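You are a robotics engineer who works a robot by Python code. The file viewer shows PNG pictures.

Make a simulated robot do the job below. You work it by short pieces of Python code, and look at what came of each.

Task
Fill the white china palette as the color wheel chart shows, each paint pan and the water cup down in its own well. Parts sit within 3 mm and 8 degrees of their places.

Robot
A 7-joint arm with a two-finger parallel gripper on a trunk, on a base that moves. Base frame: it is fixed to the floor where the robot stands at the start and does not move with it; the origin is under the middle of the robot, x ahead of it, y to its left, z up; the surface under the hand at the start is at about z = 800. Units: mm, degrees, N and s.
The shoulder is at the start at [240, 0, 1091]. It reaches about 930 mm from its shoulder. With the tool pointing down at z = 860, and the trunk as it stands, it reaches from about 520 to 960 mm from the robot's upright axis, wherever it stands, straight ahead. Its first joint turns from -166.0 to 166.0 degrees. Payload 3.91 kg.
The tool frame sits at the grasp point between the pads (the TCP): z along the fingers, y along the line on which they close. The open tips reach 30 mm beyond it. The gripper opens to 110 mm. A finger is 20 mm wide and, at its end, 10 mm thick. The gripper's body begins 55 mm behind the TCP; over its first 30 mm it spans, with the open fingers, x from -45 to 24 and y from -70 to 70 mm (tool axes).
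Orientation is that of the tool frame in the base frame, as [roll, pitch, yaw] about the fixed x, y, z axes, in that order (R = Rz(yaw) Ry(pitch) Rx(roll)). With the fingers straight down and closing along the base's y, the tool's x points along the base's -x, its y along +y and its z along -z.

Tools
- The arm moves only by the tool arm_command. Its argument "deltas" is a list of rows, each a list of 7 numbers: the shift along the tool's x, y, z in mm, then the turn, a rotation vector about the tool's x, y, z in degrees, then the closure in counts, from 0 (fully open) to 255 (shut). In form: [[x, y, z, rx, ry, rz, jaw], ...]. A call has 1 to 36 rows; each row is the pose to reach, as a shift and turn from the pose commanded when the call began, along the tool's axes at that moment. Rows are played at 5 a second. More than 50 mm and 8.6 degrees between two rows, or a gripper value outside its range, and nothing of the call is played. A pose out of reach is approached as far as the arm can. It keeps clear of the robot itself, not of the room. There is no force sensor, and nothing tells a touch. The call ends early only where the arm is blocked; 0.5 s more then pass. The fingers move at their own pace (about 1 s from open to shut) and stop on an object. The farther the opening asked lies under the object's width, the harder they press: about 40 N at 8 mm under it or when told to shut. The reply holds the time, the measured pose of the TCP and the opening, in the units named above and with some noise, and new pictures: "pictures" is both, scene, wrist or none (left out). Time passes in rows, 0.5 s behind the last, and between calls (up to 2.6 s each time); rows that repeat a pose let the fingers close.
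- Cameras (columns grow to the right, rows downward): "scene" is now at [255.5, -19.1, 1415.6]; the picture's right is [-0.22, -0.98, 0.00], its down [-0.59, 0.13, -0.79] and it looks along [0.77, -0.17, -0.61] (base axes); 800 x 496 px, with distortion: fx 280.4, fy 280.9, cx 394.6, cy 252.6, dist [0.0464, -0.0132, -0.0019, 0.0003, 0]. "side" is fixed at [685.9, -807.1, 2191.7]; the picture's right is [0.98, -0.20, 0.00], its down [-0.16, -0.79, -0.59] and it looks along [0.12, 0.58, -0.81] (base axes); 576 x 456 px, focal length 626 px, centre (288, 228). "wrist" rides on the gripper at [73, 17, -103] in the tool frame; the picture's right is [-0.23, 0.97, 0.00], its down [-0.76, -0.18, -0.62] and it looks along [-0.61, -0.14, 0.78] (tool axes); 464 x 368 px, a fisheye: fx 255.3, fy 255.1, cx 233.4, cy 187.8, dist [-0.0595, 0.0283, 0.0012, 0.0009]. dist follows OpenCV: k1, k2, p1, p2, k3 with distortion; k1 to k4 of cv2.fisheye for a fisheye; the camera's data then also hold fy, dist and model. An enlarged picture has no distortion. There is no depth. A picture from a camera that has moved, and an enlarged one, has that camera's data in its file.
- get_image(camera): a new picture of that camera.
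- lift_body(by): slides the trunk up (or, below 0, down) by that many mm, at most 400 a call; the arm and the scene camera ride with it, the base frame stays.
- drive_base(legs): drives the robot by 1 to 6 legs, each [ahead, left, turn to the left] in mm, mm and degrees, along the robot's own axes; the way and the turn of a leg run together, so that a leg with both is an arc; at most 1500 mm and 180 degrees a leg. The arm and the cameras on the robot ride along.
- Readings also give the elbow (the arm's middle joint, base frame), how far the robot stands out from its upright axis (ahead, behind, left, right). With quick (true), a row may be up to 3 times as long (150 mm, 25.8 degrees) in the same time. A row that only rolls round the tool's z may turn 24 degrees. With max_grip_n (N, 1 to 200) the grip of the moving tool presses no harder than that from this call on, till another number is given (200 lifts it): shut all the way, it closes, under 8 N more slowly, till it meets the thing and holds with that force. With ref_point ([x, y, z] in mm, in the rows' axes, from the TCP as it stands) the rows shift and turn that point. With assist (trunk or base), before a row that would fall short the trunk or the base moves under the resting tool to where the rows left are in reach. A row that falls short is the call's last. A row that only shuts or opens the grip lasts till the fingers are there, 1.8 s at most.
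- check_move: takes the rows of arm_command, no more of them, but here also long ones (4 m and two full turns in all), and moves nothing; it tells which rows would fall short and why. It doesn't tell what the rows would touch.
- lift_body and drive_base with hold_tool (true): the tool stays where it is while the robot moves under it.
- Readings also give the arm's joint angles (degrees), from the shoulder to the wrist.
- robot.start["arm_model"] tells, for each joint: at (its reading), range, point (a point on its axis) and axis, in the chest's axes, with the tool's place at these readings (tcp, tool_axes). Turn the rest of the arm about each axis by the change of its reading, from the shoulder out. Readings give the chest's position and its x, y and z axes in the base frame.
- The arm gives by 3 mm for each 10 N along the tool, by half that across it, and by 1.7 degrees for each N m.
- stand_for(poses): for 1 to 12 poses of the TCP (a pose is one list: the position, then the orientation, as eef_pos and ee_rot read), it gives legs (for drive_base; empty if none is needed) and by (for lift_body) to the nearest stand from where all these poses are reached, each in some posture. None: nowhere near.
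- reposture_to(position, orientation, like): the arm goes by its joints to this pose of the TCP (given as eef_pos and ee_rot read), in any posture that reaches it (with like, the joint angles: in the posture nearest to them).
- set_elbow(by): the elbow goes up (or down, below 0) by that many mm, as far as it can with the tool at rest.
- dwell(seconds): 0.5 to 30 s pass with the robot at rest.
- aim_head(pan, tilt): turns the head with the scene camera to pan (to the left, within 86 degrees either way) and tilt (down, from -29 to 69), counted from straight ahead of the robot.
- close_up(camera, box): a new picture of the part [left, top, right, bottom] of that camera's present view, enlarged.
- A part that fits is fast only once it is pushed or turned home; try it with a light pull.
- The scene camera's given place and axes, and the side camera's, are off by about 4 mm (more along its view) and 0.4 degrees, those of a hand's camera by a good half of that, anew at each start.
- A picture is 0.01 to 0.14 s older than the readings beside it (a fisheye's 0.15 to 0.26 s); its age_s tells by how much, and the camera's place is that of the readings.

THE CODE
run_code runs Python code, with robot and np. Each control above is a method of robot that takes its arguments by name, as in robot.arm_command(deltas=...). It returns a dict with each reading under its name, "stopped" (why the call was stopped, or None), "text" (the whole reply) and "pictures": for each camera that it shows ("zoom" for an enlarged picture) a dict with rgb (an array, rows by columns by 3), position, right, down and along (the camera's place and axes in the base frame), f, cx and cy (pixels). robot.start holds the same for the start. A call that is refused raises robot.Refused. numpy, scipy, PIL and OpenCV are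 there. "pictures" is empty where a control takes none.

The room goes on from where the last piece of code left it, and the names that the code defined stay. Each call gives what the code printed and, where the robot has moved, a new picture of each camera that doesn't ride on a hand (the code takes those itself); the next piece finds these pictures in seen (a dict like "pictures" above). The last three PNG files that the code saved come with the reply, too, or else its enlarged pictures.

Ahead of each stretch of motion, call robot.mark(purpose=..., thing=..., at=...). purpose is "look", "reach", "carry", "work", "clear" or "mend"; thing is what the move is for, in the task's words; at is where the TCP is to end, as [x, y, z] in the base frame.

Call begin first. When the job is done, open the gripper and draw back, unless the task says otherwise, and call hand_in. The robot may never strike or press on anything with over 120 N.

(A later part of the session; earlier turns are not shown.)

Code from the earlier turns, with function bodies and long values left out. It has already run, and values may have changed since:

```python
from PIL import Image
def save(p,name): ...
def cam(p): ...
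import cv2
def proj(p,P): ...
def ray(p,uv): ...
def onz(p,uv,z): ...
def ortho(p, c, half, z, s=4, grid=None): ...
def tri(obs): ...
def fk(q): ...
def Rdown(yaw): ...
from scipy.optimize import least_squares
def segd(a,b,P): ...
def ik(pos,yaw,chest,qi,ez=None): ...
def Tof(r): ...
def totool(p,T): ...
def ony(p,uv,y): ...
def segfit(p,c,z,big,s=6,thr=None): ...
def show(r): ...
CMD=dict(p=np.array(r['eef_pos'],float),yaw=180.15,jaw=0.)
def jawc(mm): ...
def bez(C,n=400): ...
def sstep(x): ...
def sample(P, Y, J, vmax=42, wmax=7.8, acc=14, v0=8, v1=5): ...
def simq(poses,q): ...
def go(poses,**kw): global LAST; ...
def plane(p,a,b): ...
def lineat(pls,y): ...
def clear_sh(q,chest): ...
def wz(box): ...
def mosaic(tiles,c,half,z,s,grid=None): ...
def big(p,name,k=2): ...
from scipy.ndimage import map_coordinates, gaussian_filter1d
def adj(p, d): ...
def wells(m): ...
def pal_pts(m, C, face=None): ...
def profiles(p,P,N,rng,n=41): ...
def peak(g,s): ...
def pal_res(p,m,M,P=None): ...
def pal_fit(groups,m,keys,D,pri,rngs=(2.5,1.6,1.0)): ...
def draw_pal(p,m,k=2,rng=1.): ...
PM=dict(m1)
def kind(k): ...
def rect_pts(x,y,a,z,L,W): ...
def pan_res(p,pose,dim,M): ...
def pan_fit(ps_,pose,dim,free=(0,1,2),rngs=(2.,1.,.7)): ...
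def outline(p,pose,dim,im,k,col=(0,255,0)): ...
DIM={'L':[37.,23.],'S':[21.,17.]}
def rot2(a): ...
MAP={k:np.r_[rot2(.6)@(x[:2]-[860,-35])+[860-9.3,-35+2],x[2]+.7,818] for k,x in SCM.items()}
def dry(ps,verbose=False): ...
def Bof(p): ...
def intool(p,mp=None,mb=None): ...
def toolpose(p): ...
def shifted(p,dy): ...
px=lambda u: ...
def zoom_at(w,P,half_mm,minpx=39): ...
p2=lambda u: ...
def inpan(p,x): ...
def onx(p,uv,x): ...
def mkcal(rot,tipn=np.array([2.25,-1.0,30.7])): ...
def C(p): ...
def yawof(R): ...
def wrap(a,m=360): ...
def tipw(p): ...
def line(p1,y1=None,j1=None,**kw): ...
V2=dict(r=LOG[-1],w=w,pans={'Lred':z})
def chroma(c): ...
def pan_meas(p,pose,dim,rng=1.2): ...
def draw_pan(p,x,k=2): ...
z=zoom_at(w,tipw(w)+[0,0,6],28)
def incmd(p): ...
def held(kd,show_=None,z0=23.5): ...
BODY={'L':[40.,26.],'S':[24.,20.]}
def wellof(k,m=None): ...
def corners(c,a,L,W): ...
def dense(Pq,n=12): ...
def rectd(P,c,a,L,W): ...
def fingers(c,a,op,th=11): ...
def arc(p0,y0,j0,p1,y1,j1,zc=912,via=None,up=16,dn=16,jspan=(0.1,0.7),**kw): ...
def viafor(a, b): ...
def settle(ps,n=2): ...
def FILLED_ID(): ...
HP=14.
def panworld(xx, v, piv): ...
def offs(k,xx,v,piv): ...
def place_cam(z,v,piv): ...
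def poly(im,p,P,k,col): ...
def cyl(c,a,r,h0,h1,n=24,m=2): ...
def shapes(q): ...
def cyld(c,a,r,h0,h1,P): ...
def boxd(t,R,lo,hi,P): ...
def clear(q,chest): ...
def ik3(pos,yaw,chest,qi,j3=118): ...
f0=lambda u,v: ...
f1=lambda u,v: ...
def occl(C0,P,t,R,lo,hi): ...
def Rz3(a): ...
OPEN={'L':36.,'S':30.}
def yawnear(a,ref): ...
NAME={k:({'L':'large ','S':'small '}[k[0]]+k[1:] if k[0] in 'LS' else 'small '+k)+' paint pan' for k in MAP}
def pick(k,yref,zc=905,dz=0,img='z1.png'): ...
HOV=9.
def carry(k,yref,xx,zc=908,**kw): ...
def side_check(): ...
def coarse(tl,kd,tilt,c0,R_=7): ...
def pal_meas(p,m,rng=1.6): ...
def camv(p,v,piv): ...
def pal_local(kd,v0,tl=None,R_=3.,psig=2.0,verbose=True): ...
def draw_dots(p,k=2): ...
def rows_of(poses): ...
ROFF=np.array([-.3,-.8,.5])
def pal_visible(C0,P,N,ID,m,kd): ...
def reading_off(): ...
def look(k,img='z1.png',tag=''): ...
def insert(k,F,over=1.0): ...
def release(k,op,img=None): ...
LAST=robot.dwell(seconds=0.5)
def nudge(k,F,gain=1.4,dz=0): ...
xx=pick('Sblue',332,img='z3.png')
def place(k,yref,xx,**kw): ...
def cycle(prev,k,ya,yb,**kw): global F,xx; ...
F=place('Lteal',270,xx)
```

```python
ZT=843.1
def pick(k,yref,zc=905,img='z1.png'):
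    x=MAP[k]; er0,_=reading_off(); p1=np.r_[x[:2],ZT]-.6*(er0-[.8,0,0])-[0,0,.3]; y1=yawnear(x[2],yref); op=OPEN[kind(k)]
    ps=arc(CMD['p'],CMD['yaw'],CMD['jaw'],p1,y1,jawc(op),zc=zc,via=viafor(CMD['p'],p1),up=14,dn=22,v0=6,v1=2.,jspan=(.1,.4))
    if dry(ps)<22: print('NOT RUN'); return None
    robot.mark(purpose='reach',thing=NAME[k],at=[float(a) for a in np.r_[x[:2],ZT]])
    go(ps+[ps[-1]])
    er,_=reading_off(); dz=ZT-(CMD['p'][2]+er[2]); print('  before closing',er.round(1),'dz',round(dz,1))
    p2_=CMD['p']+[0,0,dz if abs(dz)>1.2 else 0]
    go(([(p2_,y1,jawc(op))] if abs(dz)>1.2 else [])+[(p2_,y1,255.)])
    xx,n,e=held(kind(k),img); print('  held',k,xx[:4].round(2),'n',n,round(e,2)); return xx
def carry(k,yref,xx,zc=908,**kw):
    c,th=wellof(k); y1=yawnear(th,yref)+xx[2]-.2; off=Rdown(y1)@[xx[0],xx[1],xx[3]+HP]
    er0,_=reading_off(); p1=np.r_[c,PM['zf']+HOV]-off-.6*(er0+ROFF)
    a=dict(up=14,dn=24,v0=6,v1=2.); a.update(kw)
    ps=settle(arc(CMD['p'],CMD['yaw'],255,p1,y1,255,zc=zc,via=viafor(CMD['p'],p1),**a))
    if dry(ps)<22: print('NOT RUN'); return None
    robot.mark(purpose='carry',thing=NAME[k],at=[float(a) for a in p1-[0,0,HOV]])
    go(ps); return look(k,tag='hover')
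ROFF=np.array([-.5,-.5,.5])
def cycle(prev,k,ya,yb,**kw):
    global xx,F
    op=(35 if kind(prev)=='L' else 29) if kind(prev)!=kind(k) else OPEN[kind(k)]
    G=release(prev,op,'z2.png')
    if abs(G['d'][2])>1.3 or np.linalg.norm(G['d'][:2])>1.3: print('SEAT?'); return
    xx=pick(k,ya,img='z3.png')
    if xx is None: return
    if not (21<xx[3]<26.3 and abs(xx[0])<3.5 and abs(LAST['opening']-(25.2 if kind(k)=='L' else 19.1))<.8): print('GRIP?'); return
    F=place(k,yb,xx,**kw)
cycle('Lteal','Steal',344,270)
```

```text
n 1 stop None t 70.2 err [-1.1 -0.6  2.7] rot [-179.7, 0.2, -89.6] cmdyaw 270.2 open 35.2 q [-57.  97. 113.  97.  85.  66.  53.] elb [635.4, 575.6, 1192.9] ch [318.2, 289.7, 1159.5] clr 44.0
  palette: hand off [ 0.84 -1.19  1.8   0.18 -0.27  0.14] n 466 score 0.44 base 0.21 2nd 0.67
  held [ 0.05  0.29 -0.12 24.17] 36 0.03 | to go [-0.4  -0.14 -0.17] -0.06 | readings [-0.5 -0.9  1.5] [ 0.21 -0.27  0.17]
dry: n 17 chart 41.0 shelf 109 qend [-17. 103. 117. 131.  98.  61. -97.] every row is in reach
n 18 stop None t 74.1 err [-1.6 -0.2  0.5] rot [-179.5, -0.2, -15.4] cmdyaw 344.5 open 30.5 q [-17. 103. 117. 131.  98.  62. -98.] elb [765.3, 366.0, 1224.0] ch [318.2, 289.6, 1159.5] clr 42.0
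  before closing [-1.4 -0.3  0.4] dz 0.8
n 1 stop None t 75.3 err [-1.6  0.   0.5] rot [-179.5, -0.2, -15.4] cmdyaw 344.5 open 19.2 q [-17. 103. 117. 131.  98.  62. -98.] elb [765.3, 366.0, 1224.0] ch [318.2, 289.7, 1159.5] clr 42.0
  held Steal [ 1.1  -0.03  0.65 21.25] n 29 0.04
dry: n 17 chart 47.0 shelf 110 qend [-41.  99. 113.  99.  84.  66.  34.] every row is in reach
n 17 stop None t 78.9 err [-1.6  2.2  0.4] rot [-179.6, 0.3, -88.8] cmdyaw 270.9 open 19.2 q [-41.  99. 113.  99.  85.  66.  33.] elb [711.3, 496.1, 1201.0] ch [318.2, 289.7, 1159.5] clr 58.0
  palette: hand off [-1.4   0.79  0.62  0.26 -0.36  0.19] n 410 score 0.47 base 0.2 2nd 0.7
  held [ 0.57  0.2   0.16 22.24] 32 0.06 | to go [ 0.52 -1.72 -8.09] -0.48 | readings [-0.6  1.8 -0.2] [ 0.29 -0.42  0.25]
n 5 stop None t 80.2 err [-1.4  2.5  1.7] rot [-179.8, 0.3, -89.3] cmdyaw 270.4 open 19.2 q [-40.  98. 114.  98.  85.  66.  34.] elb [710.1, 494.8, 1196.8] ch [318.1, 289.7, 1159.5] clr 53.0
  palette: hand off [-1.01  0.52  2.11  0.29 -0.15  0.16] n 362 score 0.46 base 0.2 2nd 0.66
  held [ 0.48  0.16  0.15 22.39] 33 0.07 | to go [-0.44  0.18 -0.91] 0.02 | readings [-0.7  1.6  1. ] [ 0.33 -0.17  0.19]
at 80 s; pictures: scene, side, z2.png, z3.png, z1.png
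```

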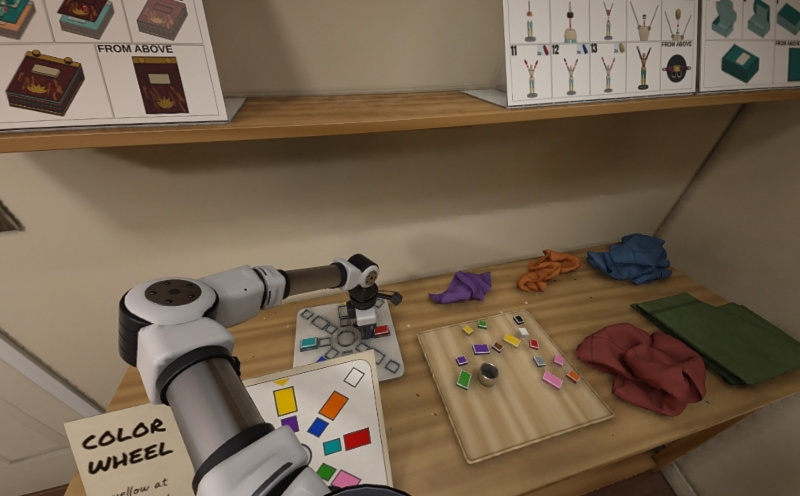

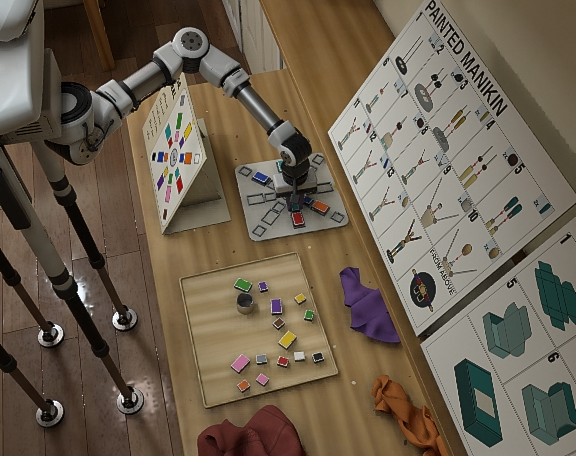

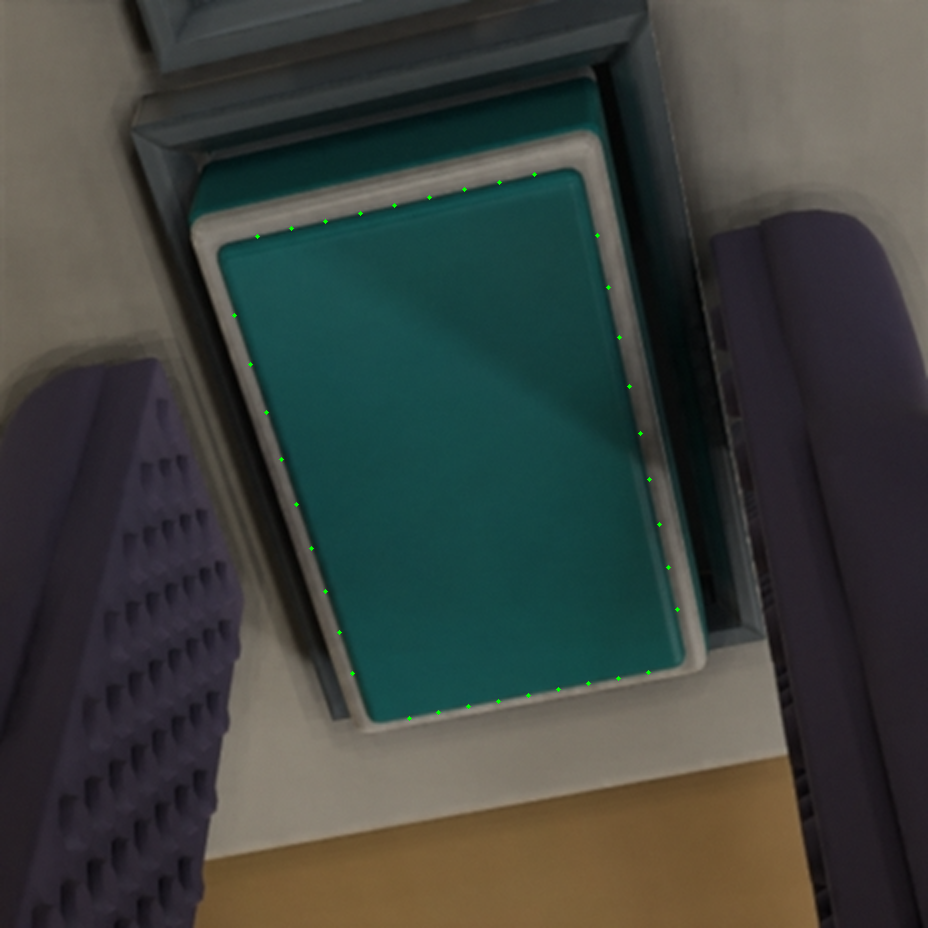

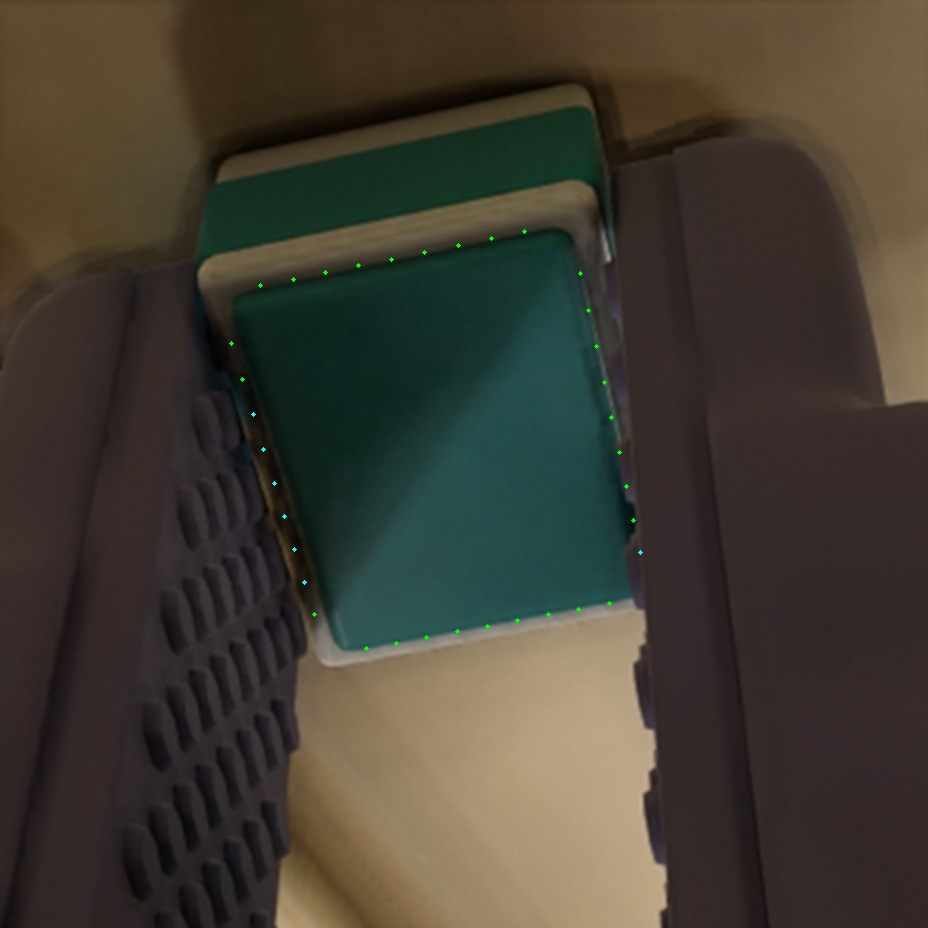

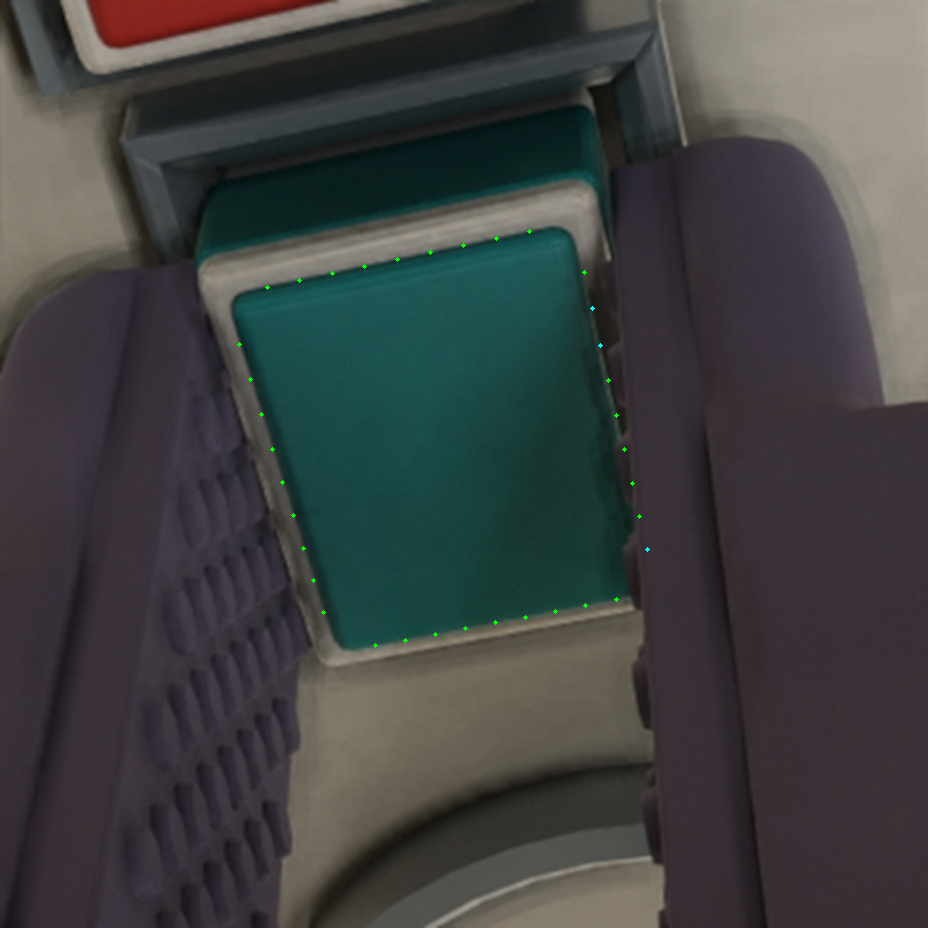

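```python
def held(kd,show_=None,z0=23.3):
    z=wz([193,112,271,190]) if kd!='L' else wz([181,103,281,195]); pt=C(intool(z)); best=None; dim=DIM[kd]
    closed=LAST['opening']<BODY[kd][1]; HELDPIC[0]=pt
    for x0 in (0,-1.5,1.5,-3,3):
        x=np.array([x0,.1,.1,z0])
        for rg in (1.3,1,.6,.5):
            M=pan_meas(pt,x,dim,rg)
            if closed: M['ok'][14:18 if False else 14]=False
            if M['ok'].sum()<10: break
            pri=lambda v:[(v[1]-.1)/(.05 if closed else 3),(v[2]-.1)/(.15 if closed else 3),(v[3]-z0)/3]
            s=least_squares(lambda v:np.r_[pan_res(pt,v,dim,M)/.07,pri(v)],x,loss='cauchy',f_scale=max(1,rg*3)); x=s.x
        else:
            res=np.abs(pan_res(pt,x,dim,M)); n=int((res<.22).sum())
            if best is None or n>best[1]: best=(np.r_[x,dim],n,np.median(res))
    if best is None: best=(np.r_[0,0,0,z0,dim],0,9)
    if show_: Image.fromarray(draw_pan(pt,best[0])).save(show_)
    return best
HELDPIC=[None]
print(held('S')); REFS=HELDPIC[0]
cycle('Steal','Sred',331,270)
```

```text
code23:8: RuntimeWarning: invalid value encountered in divide
  rel=col/np.array([1,.96,.88]); wv=np.maximum(1.02-rel/rel.max(),0); wv/=wv.sum()
(array([ 0.82740787,  0.36714775,  0.08808733, 21.76010528, 21.        ,
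       17.        ]), 27, np.float64(0.010987503896310931))
n 1 stop None t 81.2 err [0.2 1.3 1.3] rot [-179.8, 0.3, -89.3] cmdyaw 270.4 open 30.3 q [-40.  98. 114.  98.  85.  66.  34.] elb [714.6, 495.9, 1195.2] ch [318.2, 289.7, 1159.5] clr 53.0
  palette: hand off [ 0.1   0.2   2.02  0.26 -0.15  0.14] n 346 score 0.48 base 0.2 2nd 0.72
  held [ 0.1   1.45 -0.09 22.52] 34 0.02 | to go [-0.24  0.13 -0.69] -0.19 | readings [0.7 1.7 0.7] [ 0.3  -0.23  0.19]
dry: n 17 chart 58.0 shelf 115 qend [ 20.  93. 113.  69.  79.  70. -57.] every row is in reach
n 18 stop None t 84.9 err [ 2.6  0.5 -0.7] rot [-179.8, 0.1, -29.1] cmdyaw 330.7 open 30.3 q [ 20.  92. 112.  69.  79.  70. -57.] elb [744.2, 137.3, 1160.5] ch [318.3, 289.6, 1159.5] clr 55.0
  before closing [ 2.9 -0.1 -1.2] dz 1.9
n 2 stop None t 86.2 err [ 2.5  0.7 -1.4] rot [-179.8, 0.0, -29.1] cmdyaw 330.7 open 18.9 q [ 20.  93. 112.  69.  79.  70. -57.] elb [749.1, 135.8, 1163.9] ch [318.2, 289.7, 1159.5] clr 56.0
  held Sred [-3.73 -0.32  0.2  26.33] n 19 0.03
GRIP?
at 86 s; pictures: scene, side, z2.png, z3.png
```

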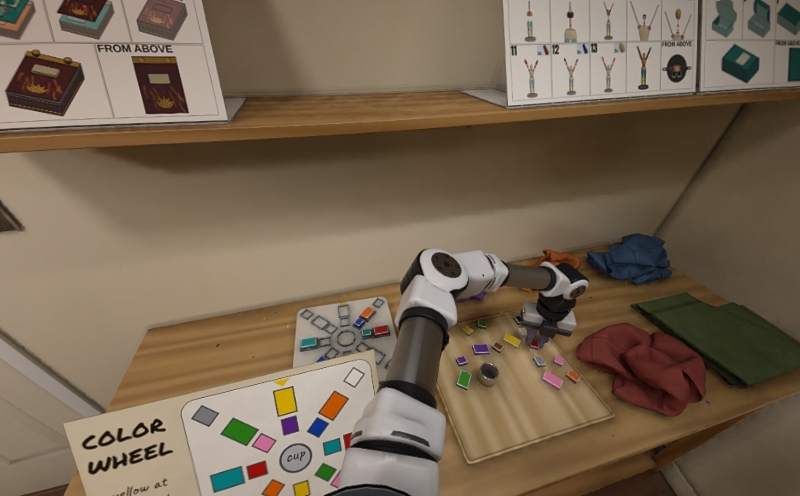

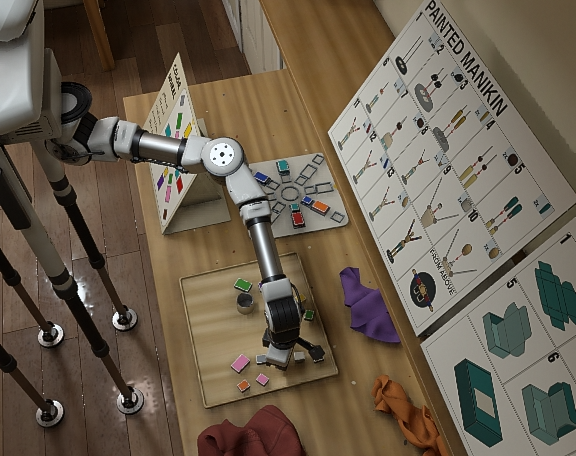

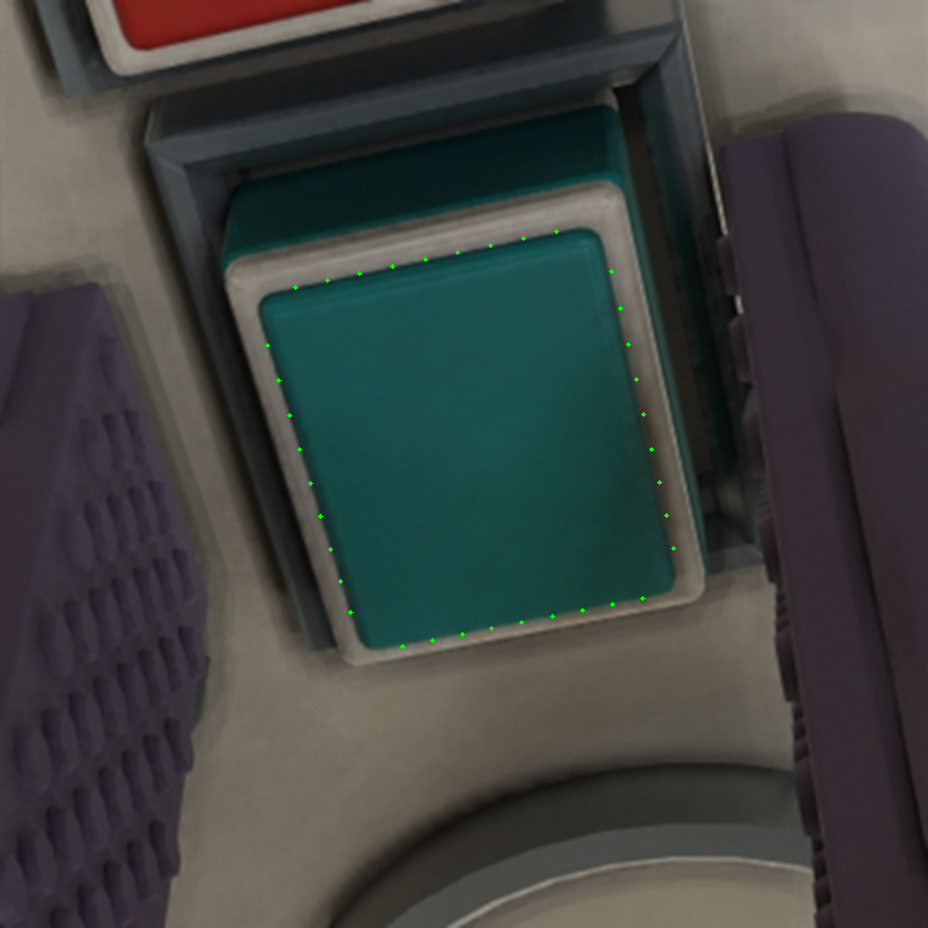

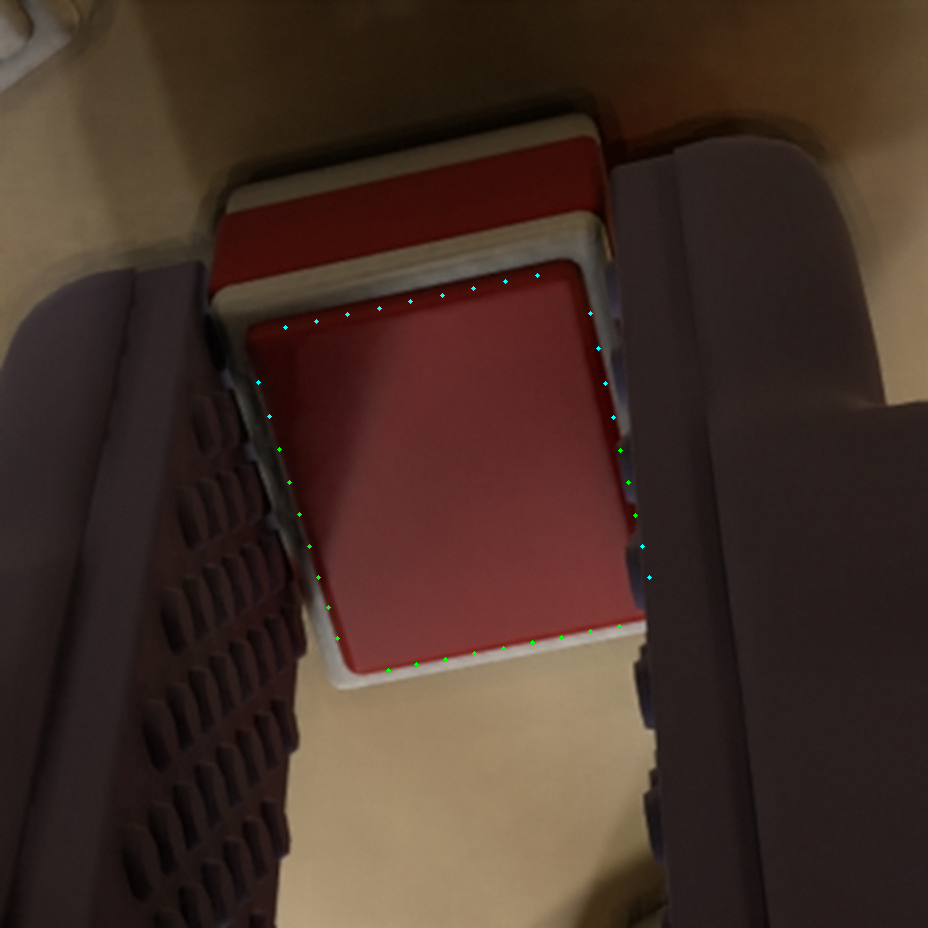

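```python
def uprof(pt,y0=0.1,yaw=.1):
    xs=np.arange(-26,34,.04); ys=np.linspace(-4.5,5.5,21)+y0
    P=np.stack(np.broadcast_arrays(xs[:,None]-np.radians(yaw)*(ys[None]-y0),ys[None],24.),-1); uv=proj(pt,P).astype(np.float32)
    pr=cv2.remap(pt['rgb'].astype(np.float32),uv[...,0],uv[...,1],cv2.INTER_LINEAR,borderMode=cv2.BORDER_REPLICATE).mean(1)
    g=gaussian_filter1d(pr,3.5,axis=0,order=1); lv=gaussian_filter1d(pr.mean(1),15)+20
    return xs,np.linalg.norm(g,axis=1)/lv*25,pr
from scipy.signal import find_peaks
def lines_x(pt,x,z,kd):
    h=DIM[kd][0]/2; c=pt['position']; o=np.array([[s*h+dx+x,z+dz] for s,dx,dz in LINES]); return c[0]+(o[:,0]-c[0])*(24-c[2])/(o[:,1]-c[2])
LINES=[(1,1.5,12.6),(1,1.5,9.4),(1,1.5,1.6),(1,0,0),(-1,0,0),(-1,-1.2,.4)]
pt_now=HELDPIC[0]
refs=[(REFS,'S',.5,22.35),(pt_now,'S',-2,23.),(C(intool(z)),'L',-.25,19.37),(C(intool(V2['pans']['Lred'])),'L',None,None)]
for p,kd,x_,z_ in refs[:3]:
    xs,E,pr=uprof(p); pk,_=find_peaks(E,height=.25,distance=8); print([(round(xs[i],2),round(float(E[i]),1)) for i in pk[::-1]]); print('   model',lines_x(p,x_,z_,kd).round(2))
```

```text
[(np.float64(23.2), 1.6), (np.float64(22.24), 3.3), (np.float64(21.76), 1.0), (np.float64(20.96), 1.6), (np.float64(19.0), 1.5), (np.float64(17.48), 1.8), (np.float64(16.76), 0.6), (np.float64(16.36), 0.6), (np.float64(15.96), 1.7), (np.float64(15.52), 0.6), (np.float64(12.48), 2.0), (np.float64(11.92), 1.6), (np.float64(11.44), 0.8), (np.float64(11.0), 0.3), (np.float64(10.28), 3.0), (np.float64(9.68), 0.7), (np.float64(9.16), 0.3), (np.float64(-11.04), 1.8), (np.float64(-11.88), 1.8), (np.float64(-12.84), 0.3), (np.float64(-13.36), 0.4), (np.float64(-21.4), 1.1), (np.float64(-22.44), 0.5), (np.float64(-25.64), 1.0)]
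   model [ 17.09  15.82  12.48  10.22 -11.06 -12.01]
[(np.float64(16.68), 0.9), (np.float64(16.24), 0.9), (np.float64(15.52), 3.1), (np.float64(14.36), 2.3), (np.float64(10.72), 3.1), (np.float64(9.72), 0.5), (np.float64(9.36), 0.3), (np.float64(8.52), 3.4), (np.float64(8.08), 0.8), (np.float64(7.28), 1.1), (np.float64(-12.2), 0.3), (np.float64(-12.68), 2.9), (np.float64(-13.4), 1.0)]
   model [ 15.05  13.74  10.28   8.01 -13.16 -14.1 ]
[(np.float64(23.12), 1.2), (np.float64(22.68), 1.3), (np.float64(21.76), 3.0), (np.float64(18.52), 2.5), (np.float64(18.04), 1.3), (np.float64(17.56), 0.7), (np.float64(16.32), 3.6), (np.float64(15.72), 0.8), (np.float64(15.32), 0.5), (np.float64(14.92), 0.7), (np.float64(-14.88), 0.5), (np.float64(-22.12), 2.8), (np.float64(-22.84), 1.0)]
   model [ 22.74  21.58  18.51  16.28 -22.11 -23.05]
at 86 s; pictures: none, as the robot has not moved
```

```python
LINES=[(1,1.5,12.6),(1,1.5,9.9),(1,1.5,1.6),(1,0,0),(-1,0,0),(-1,-1.0,.4)]; LW=np.array([.6,1,1,1,1.5,.8])
def linefit(pt,kd,z0=23.3):
    xs,E,pr=uprof(pt); Es=E/(E+1.); best=(-1,)
    for z_ in np.arange(18,28.5,.1):
        l0=lines_x(pt,0,z_,kd); l1=lines_x(pt,1,z_,kd)-l0; X=np.arange(-6,6,.04)
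        S=(np.interp(l0[None]+X[:,None]*l1[None],xs,Es)*LW).sum(1)/LW.sum()-.002*(z_-z0)**2; i=S.argmax()
        if S[i]>best[0]: best=(S[i],X[i],z_)
    sc_,x_,z_=best; pk,_=find_peaks(E,height=.25); l=lines_x(pt,x_,z_,kd); m=np.array([xs[pk][np.abs(xs[pk]-a).argmin()] for a in l]); ok=np.abs(m-l)<.3
    s=least_squares(lambda v:np.r_[((lines_x(pt,*v,kd)-m)*LW)[ok]/.07,(v[1]-z0)/2],[x_,z_],loss='soft_l1')
    return s.x,int(ok.sum()),sc_
for p,kd,x_,z_ in refs[:3]: print(linefit(p,kd,22))
def held(kd,show_=None,z0=None):
    z0=z0 or ZEXP[0]; z=wz([193,112,271,190]) if kd!='L' else wz([181,103,281,195]); pt=C(intool(z)); dim=DIM[kd]; HELDPIC[0]=pt
    (x_,z_),n,sc_=linefit(pt,kd,z0); x=np.array([x_,.1,.1,z_])
    if LAST['opening']>BODY[kd][1]+2:
        best=(x,0)
        for y0 in (0,-1.3,1.3):
            y,m,e=pan_fit([pt],[x_,y0,0,z_],dim,free=(1,2),rngs=(1.,.7,.5))
            if m>best[1]: best=(y[:4],m)
        x=best[0]
    x=np.r_[x,dim]
    if show_:
        im=draw_pan(pt,x)
        for a in lines_x(pt,x_,z_,kd): poly(im,pt,np.array([[a,-2,24],[a,3,24.]]),2,(255,0,255))
        Image.fromarray(im).save(show_)
    return x,n*6,sc_
ZEXP=[23.3]
xx,n,e=held('S'); print(xx,n,e)
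if n>=30 and abs(xx[0]+1.5)<.5: F=place('Sred',270,xx)
```

```text
(array([ 0.40378354, 22.50616338]), 6, np.float64(0.6130939401442062))
(array([-1.55177184, 23.04300754]), 6, np.float64(0.7050053048442321))
(array([-0.24095181, 19.35471891]), 6, np.float64(0.6772210029245351))
[-1.56781349  0.1         0.1        23.07142996 21.         17.        ] 36 0.7099553332573854
dry: n 21 chart 56.0 shelf 114 qend [-53.  99. 113.  99.  84.  67.  47.] every row is in reach
n 21 stop None t 90.6 err [0.3 2.8 0.9] rot [-180.0, 0.4, -89.3] cmdyaw 270.4 open 18.9 q [-53.  99. 113.  99.  84.  67.  47.] elb [657.1, 559.0, 1203.9] ch [318.2, 289.7, 1159.5] clr 57.0
  palette: hand off [ 0.09  1.68  2.02  0.33 -0.11  0.29] n 621 score 0.45 base 0.21 2nd 0.7
  held [-1.59  0.1   0.1  23.15] 36 0.74 | to go [  1.15  -1.75 -11.38] -0.09 | readings [0.4 2.5 0.8] [ 0.37 -0.08  0.31]
n 6 stop None t 91.9 err [-0.2  2.6  4.1] rot [-179.8, 0.3, -89.8] cmdyaw 270.3 open 18.9 q [-53.  98. 113.  98.  85.  66.  47.] elb [657.3, 553.9, 1194.2] ch [317.9, 289.7, 1159.6] clr 50.0
  palette: hand off [-0.21  0.97  3.8   0.28 -0.19 -0.11] n 579 score 0.45 base 0.21 2nd 0.6
  held [-1.8   0.1   0.1  23.47] 30 0.67 | to go [ 0.29  0.5  -0.16] 0.4 | readings [0.7 1.8 3.4] [ 0.3  -0.18 -0.06]
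at 92 s; pictures: scene, side, z1.png
```

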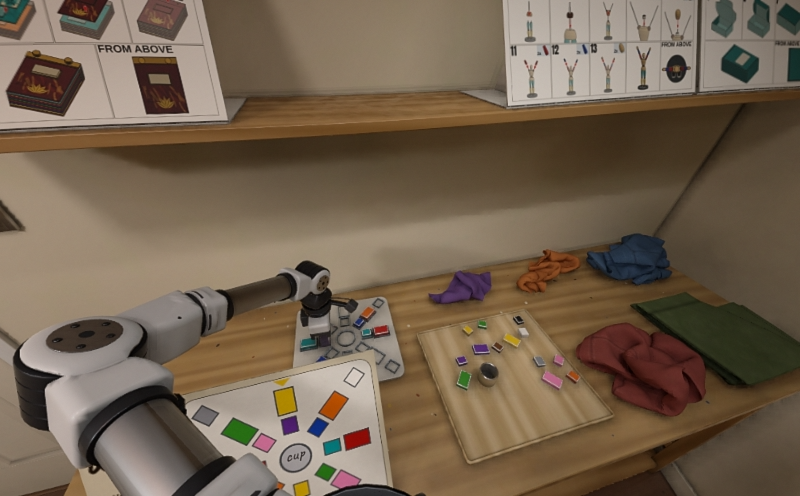

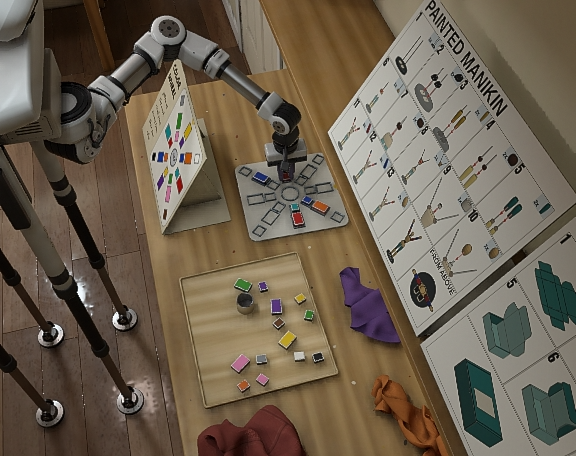

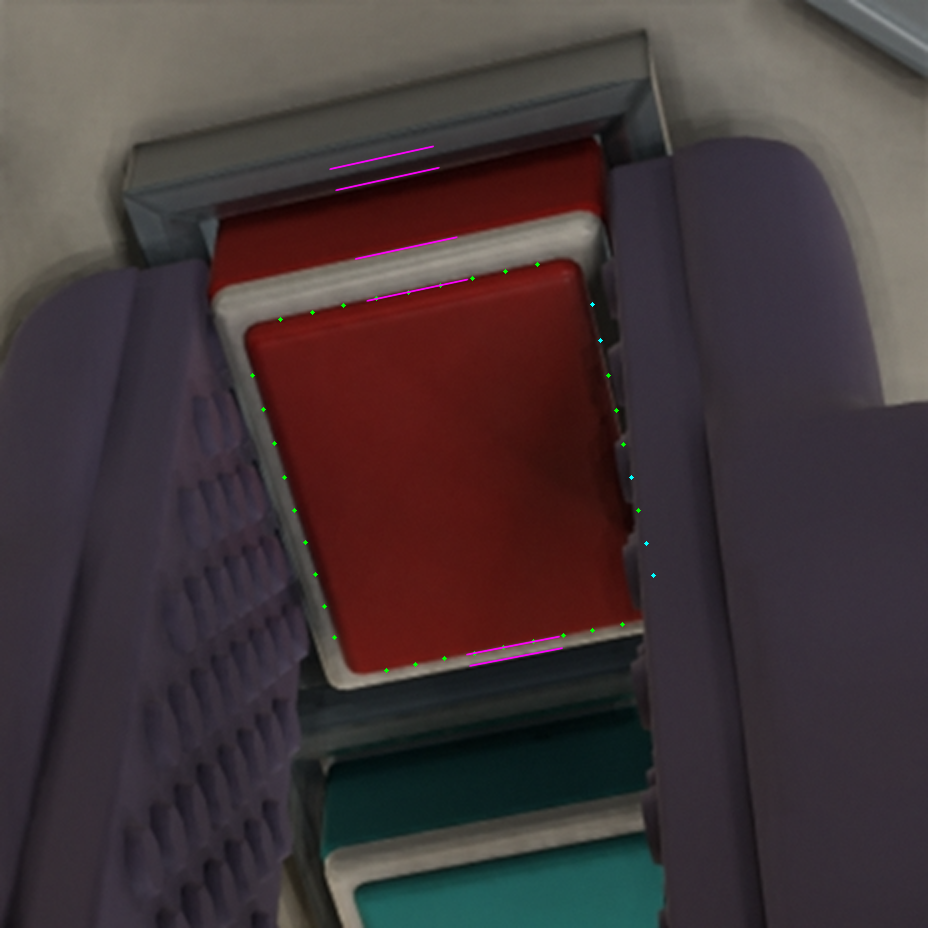

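```python
LW0=LW.copy(); _look=look
def look(k,img='z1.png',tag=''):
    global LW
    LW=LW0*([1,1,1,1,1,1] if tag=='hover' else [0,0,1,1,1,1])
    if k=='white': LW=LW*[1.5,.3,.3,1,1,1.5]
    try: return _look(k,img,tag)
    finally: LW=LW0.copy()
G=release('Sred',30,'z2.png')
assert abs(G['d'][2])<1.2
xx=pick('white',353,img='z3.png')
xs,E,pr=uprof(HELDPIC[0]); pk,_=find_peaks(E,height=.25,distance=8); print([(float(round(xs[i],2)),round(float(E[i]),1)) for i in pk[::-1]]); print(lines_x(HELDPIC[0],xx[0],xx[3],'S').round(2),reading_off()[0]+CMD['p'])
```

```text
n 1 stop None t 92.7 err [0.2 1.9 1.5] rot [-179.9, 0.3, -89.8] cmdyaw 270.3 open 29.9 q [-53.  98. 114.  98.  86.  66.  47.] elb [662.6, 555.3, 1194.9] ch [318.4, 289.7, 1159.4] clr 48.0
  palette: hand off [-0.41  0.87  2.36  0.27 -0.14 -0.17] n 573 score 0.46 base 0.22 2nd 0.57
  held [-1.87 -0.06 -0.27 21.83] 30 0.76 | to go [ 0.33  0.54 -0.36] 0.08 | readings [0.5 1.3 1.1] [ 0.29 -0.14 -0.13]
dry: n 19 chart 54.0 shelf 114 qend [ 20.  92. 113.  62.  77.  71. -73.] every row is in reach
n 20 stop None t 96.9 err [ 1.  -0.2 -2.6] rot [-179.6, 0.0, -6.7] cmdyaw 353.4 open 29.9 q [ 21.  91. 113.  60.  77.  72. -72.] elb [743.3, 135.3, 1159.2] ch [318.2, 289.7, 1159.5] clr 53.0
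  before closing [ 1.5 -1.4 -3.1] dz 4.1
n 2 stop None t 98.1 err [ 0.4  0.2 -1.4] rot [-179.7, -0.1, -6.6] cmdyaw 353.4 open 18.7 q [ 20.  92. 113.  61.  77.  72. -72.] elb [745.1, 135.7, 1156.4] ch [318.2, 289.7, 1159.5] clr 54.0
  held white [ 1.97  0.1   0.1  20.99] n 30 0.37
[(19.08, 1.0), (18.68, 1.0), (17.96, 2.5), (16.88, 0.6), (13.32, 0.3), (12.68, 0.3), (11.84, 1.0), (11.08, 1.3), (-10.44, 0.7)]
[ 17.93  16.87  13.34  11.07 -10.44 -11.2 ] [ 844.43154789 -193.66077522  844.15041322]
at 98 s; pictures: scene, side, z2.png, z3.png
```

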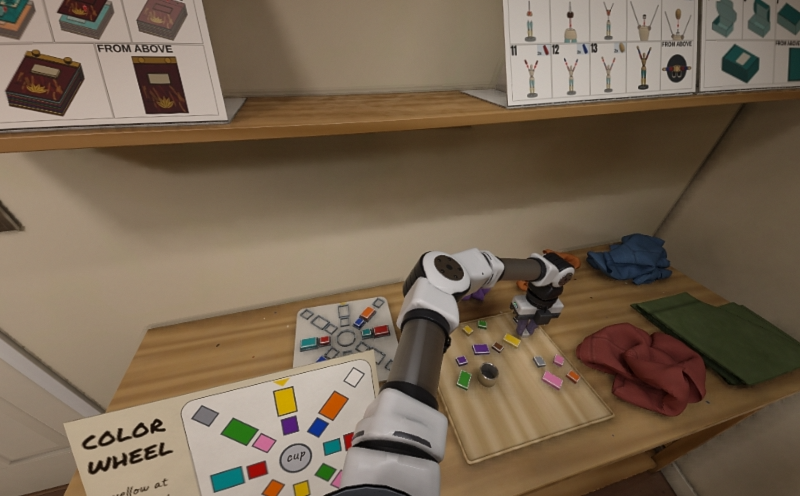

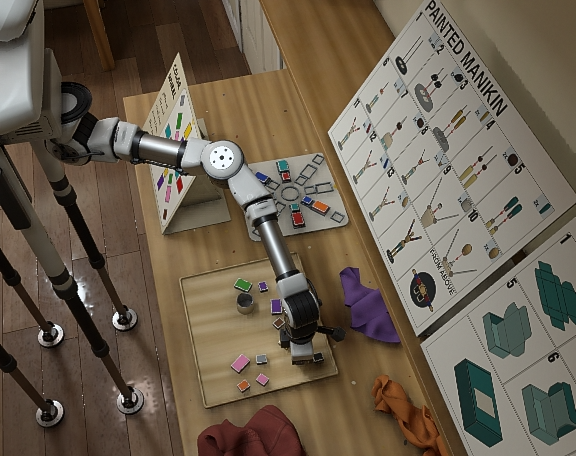

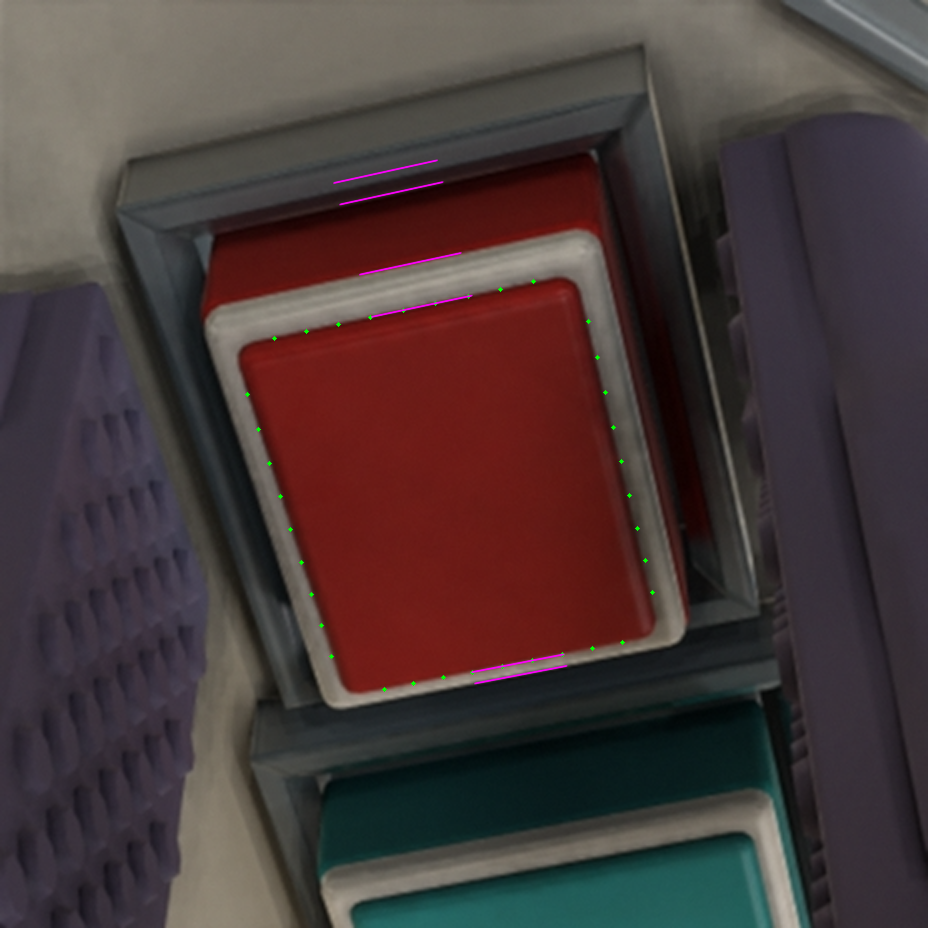

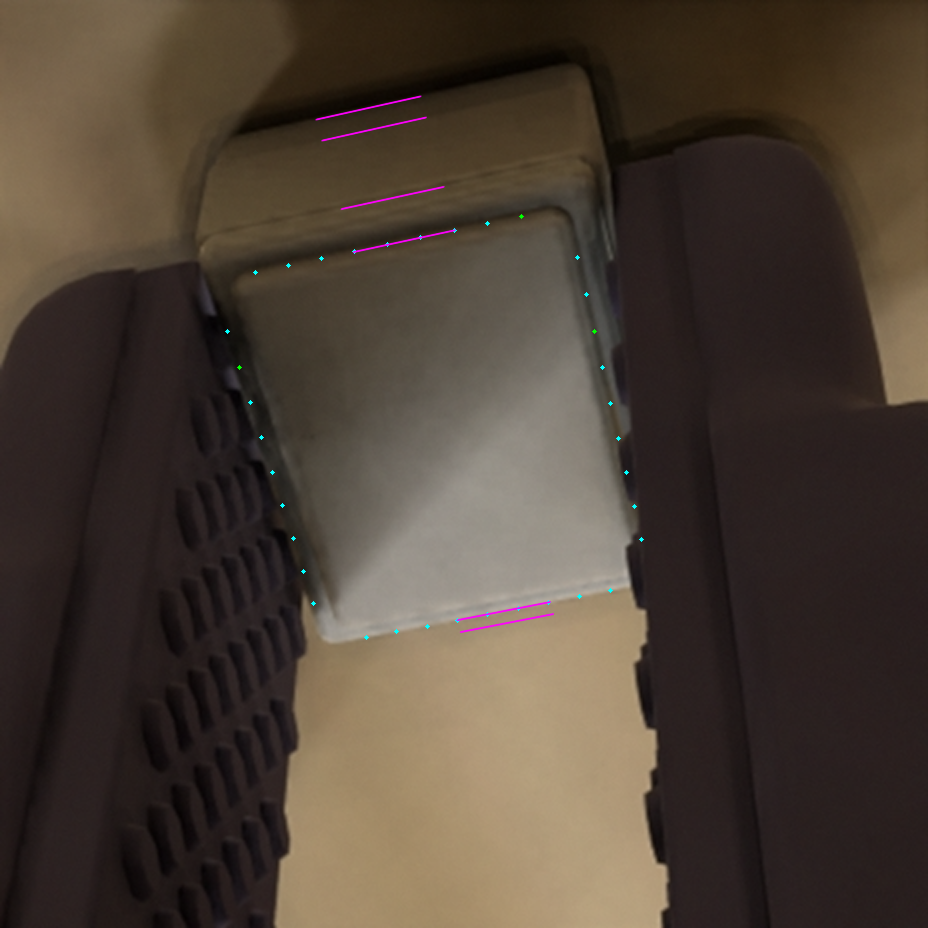

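```python
LW=np.array([1,1,1,1,0,1.5]); print(linefit(HELDPIC[0],'S',24.4)); LW=LW0.copy()
def look(k,img='z1.png',tag=''):
    global LW
    LW=LW0*([1,1,1,1,1,1] if tag=='hover' else [0,0,1,1,1,1])
    if k=='white': LW=LW*[1.5,1,1,1,0,2]
    try: return _look(k,img,tag)
    finally: LW=LW0.copy()
LW=np.array([1,1,1,1,0,1.5]); ZEXP[0]=24.4; xx,n,e=held('S'); LW=LW0.copy(); print(xx)
ZD=[(657,17,2.8),(680,63,.4),(687,-89,0),(872,53,-1.5),(803,-200,-1.2),(843,-194,-3.1),(855,373,-.2),(926,403,2.2),(926,361,.8),(927,245,-.2),(967,262,-.2),(997,233,1.)]
def zfeat(x,y): return np.array([1,y/300,(np.hypot(x-418,y-290)-500)/150])
def zpred(x,y):
    A=np.array([zfeat(a,b) for a,b,_ in ZD]); w=np.linalg.lstsq(A,np.array([c for *_,c in ZD]),rcond=None)[0]; return zfeat(x,y)@w
print([round(float(c-zpred(a,b)),1) for a,b,c in ZD])
def carry(k,yref,xx,zc=908,**kw):
    c,th=wellof(k); y1=yawnear(th,yref)+xx[2]-.15; off=Rdown(y1)@[xx[0],xx[1],xx[3]+HP]
    p1=np.r_[c,PM['zf']+HOV]-off-[0,.4,zpred(*c)+.6]
    a=dict(up=14,dn=24,v0=6,v1=2.); a.update(kw)
    ps=settle(arc(CMD['p'],CMD['yaw'],255,p1,y1,255,zc=zc,via=viafor(CMD['p'],p1),**a))
    if dry(ps)<22: print('NOT RUN'); return None
    robot.mark(purpose='carry',thing=NAME[k],at=[float(a) for a in p1-[0,0,HOV]])
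    go(ps); ZEXP[0]=xx[3]; F=look(k,tag='hover'); ZD.append((*c,F['er'][2])); return F
def pick(k,yref,zc=905,img='z1.png'):
    x=MAP[k]; p1=np.r_[x[:2]-[.3,0],ZT-zpred(*x[:2])]; y1=yawnear(x[2],yref); op=OPEN[kind(k)]
    ps=arc(CMD['p'],CMD['yaw'],CMD['jaw'],p1,y1,jawc(op),zc=zc,via=viafor(CMD['p'],p1),up=14,dn=22,v0=6,v1=2.,jspan=(.1,.4))
    if dry(ps)<22: print('NOT RUN'); return None
    robot.mark(purpose='reach',thing=NAME[k],at=[float(a) for a in np.r_[x[:2],ZT]])
    go(ps+[ps[-1]])
    er,_=reading_off(); dz=ZT-(CMD['p'][2]+er[2]); print('  before closing',er.round(1),'dz',round(dz,1)); ZD.append((*x[:2],er[2]))
    fix=dz>1.4 or dz<-1.8; p2_=CMD['p']+[0,0,dz*.75 if fix else 0]
    go(([(p2_,y1,jawc(op))] if fix else [])+[(p2_,y1,255.)])
    ZEXP[0]=30-(849.7-(CMD['p'][2]+reading_off()[0][2]))
    xx,n,e=held(kind(k),img); print('  held',k,xx[:4].round(2),'n',n,round(e,2),'expected z',round(ZEXP[0],1)); return xx
if abs(xx[3]-24.4)<1.2: F=carry('white',315,xx,dn=28)
```

```text
(array([ 0.40252263, 24.62021714]), 5, np.float64(0.434898632503813))
[ 0.40252263  0.1         0.1        24.62021714 21.         17.        ]
[1.8, -0.8, 0.2, -1.3, 0.8, -1.0, -1.6, 1.4, 0.1, -0.6, -0.3, 1.3]
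dry: n 18 chart 43.0 shelf 118 qend [-23.  93. 111.  68.  79.  72.   2.] every row is in reach
n 18 stop None t 101.8 err [ 1.1 -0.8 -0.6] rot [-179.7, 0.2, -44.5] cmdyaw 315.4 open 18.7 q [-23.  93. 111.  68.  79.  72.   2.] elb [763.5, 397.7, 1164.4] ch [318.2, 289.7, 1159.5] clr 41.0
  palette: hand off [ 1.35 -1.68 -0.66  0.35 -0.11  0.06] n 37 score 0.5 base 0.21 2nd 0.91
  held [ 3.75  0.1   0.1  19.37] 30 0.41 | to go [ -3.72   4.47 -13.74] 0.09 | readings [ 2.2 -0.3 -1.3] [ 0.34 -0.09  0.07]
at 102 s; pictures: scene, side, z1.png
```

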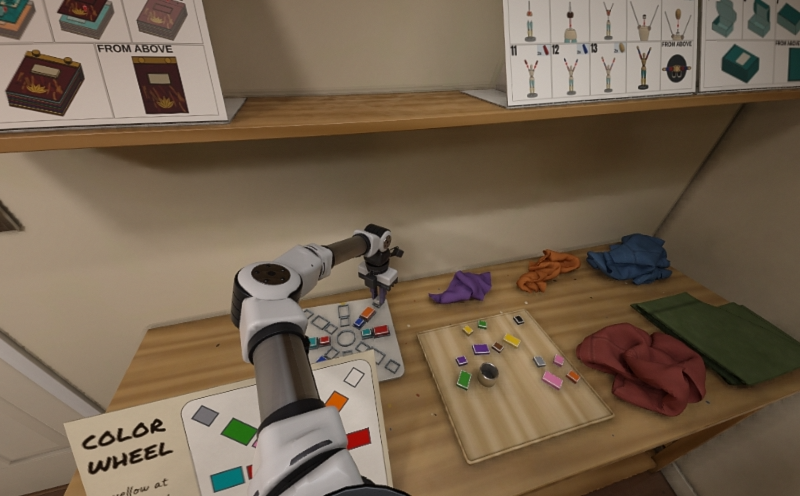

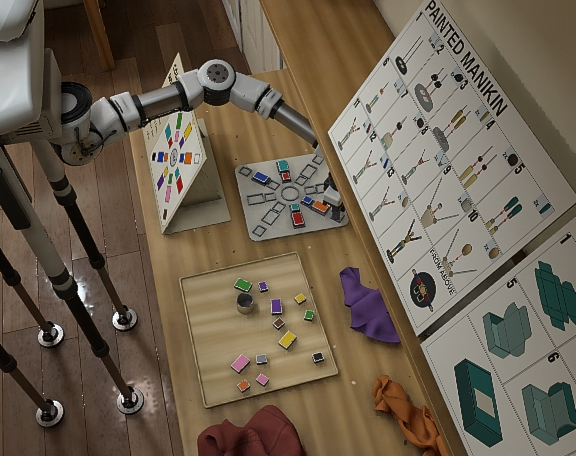

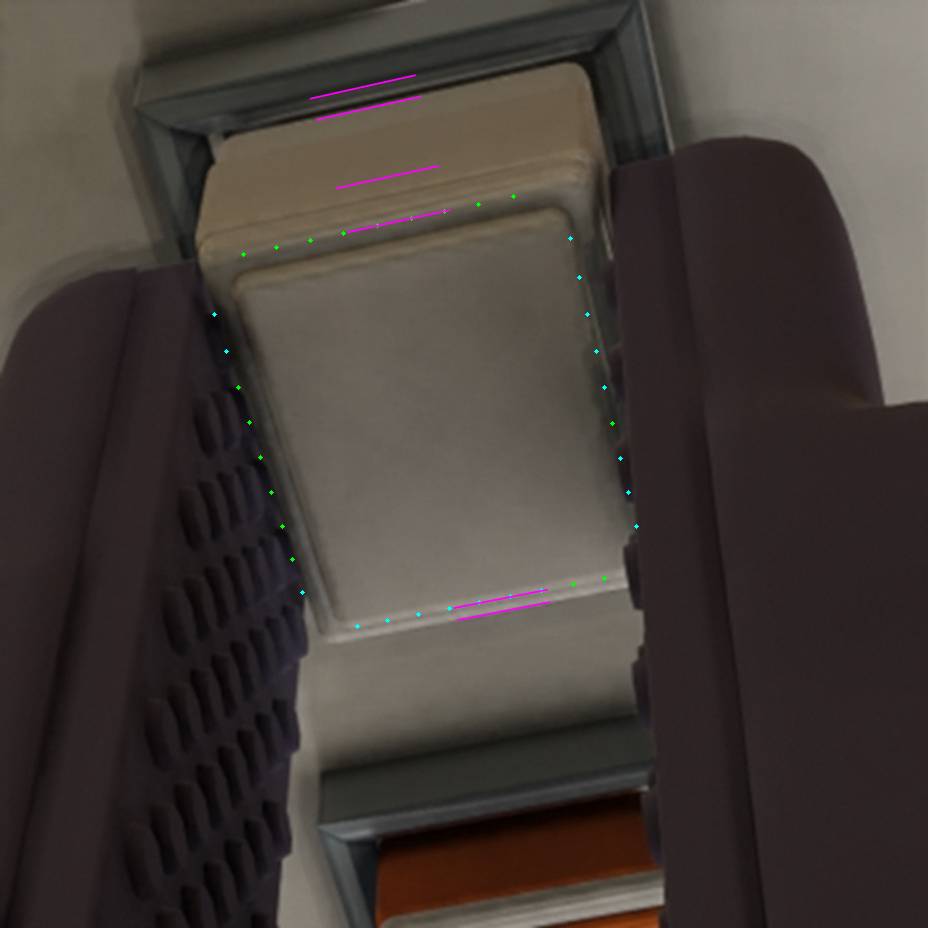

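```python
XW=np.array([0.40,.1,.1,24.6,21,17.]); _held=held
def held(kd,show_=None,z0=None):
    if FIX[0] is None: return _held(kd,show_,z0)
    z=wz([193,112,271,190]); pt=C(intool(z)); HELDPIC[0]=pt; x=FIX[0]
    if show_:
        im=cv2.resize(pt['rgb'],None,fx=2,fy=2,interpolation=cv2.INTER_CUBIC); outline(pt,x[:4],x[4:],im,2)
        for a in lines_x(pt,x[0],x[3],kd): poly(im,pt,np.array([[a,-2,24],[a,3,24.]]),2,(255,0,255))
        Image.fromarray(im).save(show_)
    return x,36,1
FIX=[XW]
F=look('white',tag='hover')
def overlay(F,k,name):
    z=wz([180,85,290,195]); p=camv(incmd(z),F['v'],F['piv']); im=cv2.resize((255*(p['rgb']/255.)**.7).astype(np.uint8),None,fx=2.5,fy=2.5,interpolation=cv2.INTER_CUBIC)
    for nm,i,c,th,L,W in wells(PM):
        if np.linalg.norm(c-CMD['p'][:2])<70:
            for dl,h,col in ((0,0,(255,255,0)),(-.5,5.3,(0,255,0)),(-6.6,3.55,(0,255,255))): poly(im,p,np.c_[corners(c,th,L+dl,W+dl),np.full(4,PM['zf']+h)],2.5,col)
    Image.fromarray(im).save(name)
overlay(F,'white','z2.png')
```

```text
palette: hand off [ 1.33 -1.65 -0.7   0.33 -0.1   0.05] n 37 score 0.5 base 0.21 2nd 0.93
  held [ 0.4  0.1  0.1 24.6] 36 1 | to go [-1.32  2.06 -8.48] 0.1 | readings [ 2.2 -0.3 -1.3] [ 0.34 -0.09  0.07]
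at 102 s; pictures: z1.png, z2.png
```

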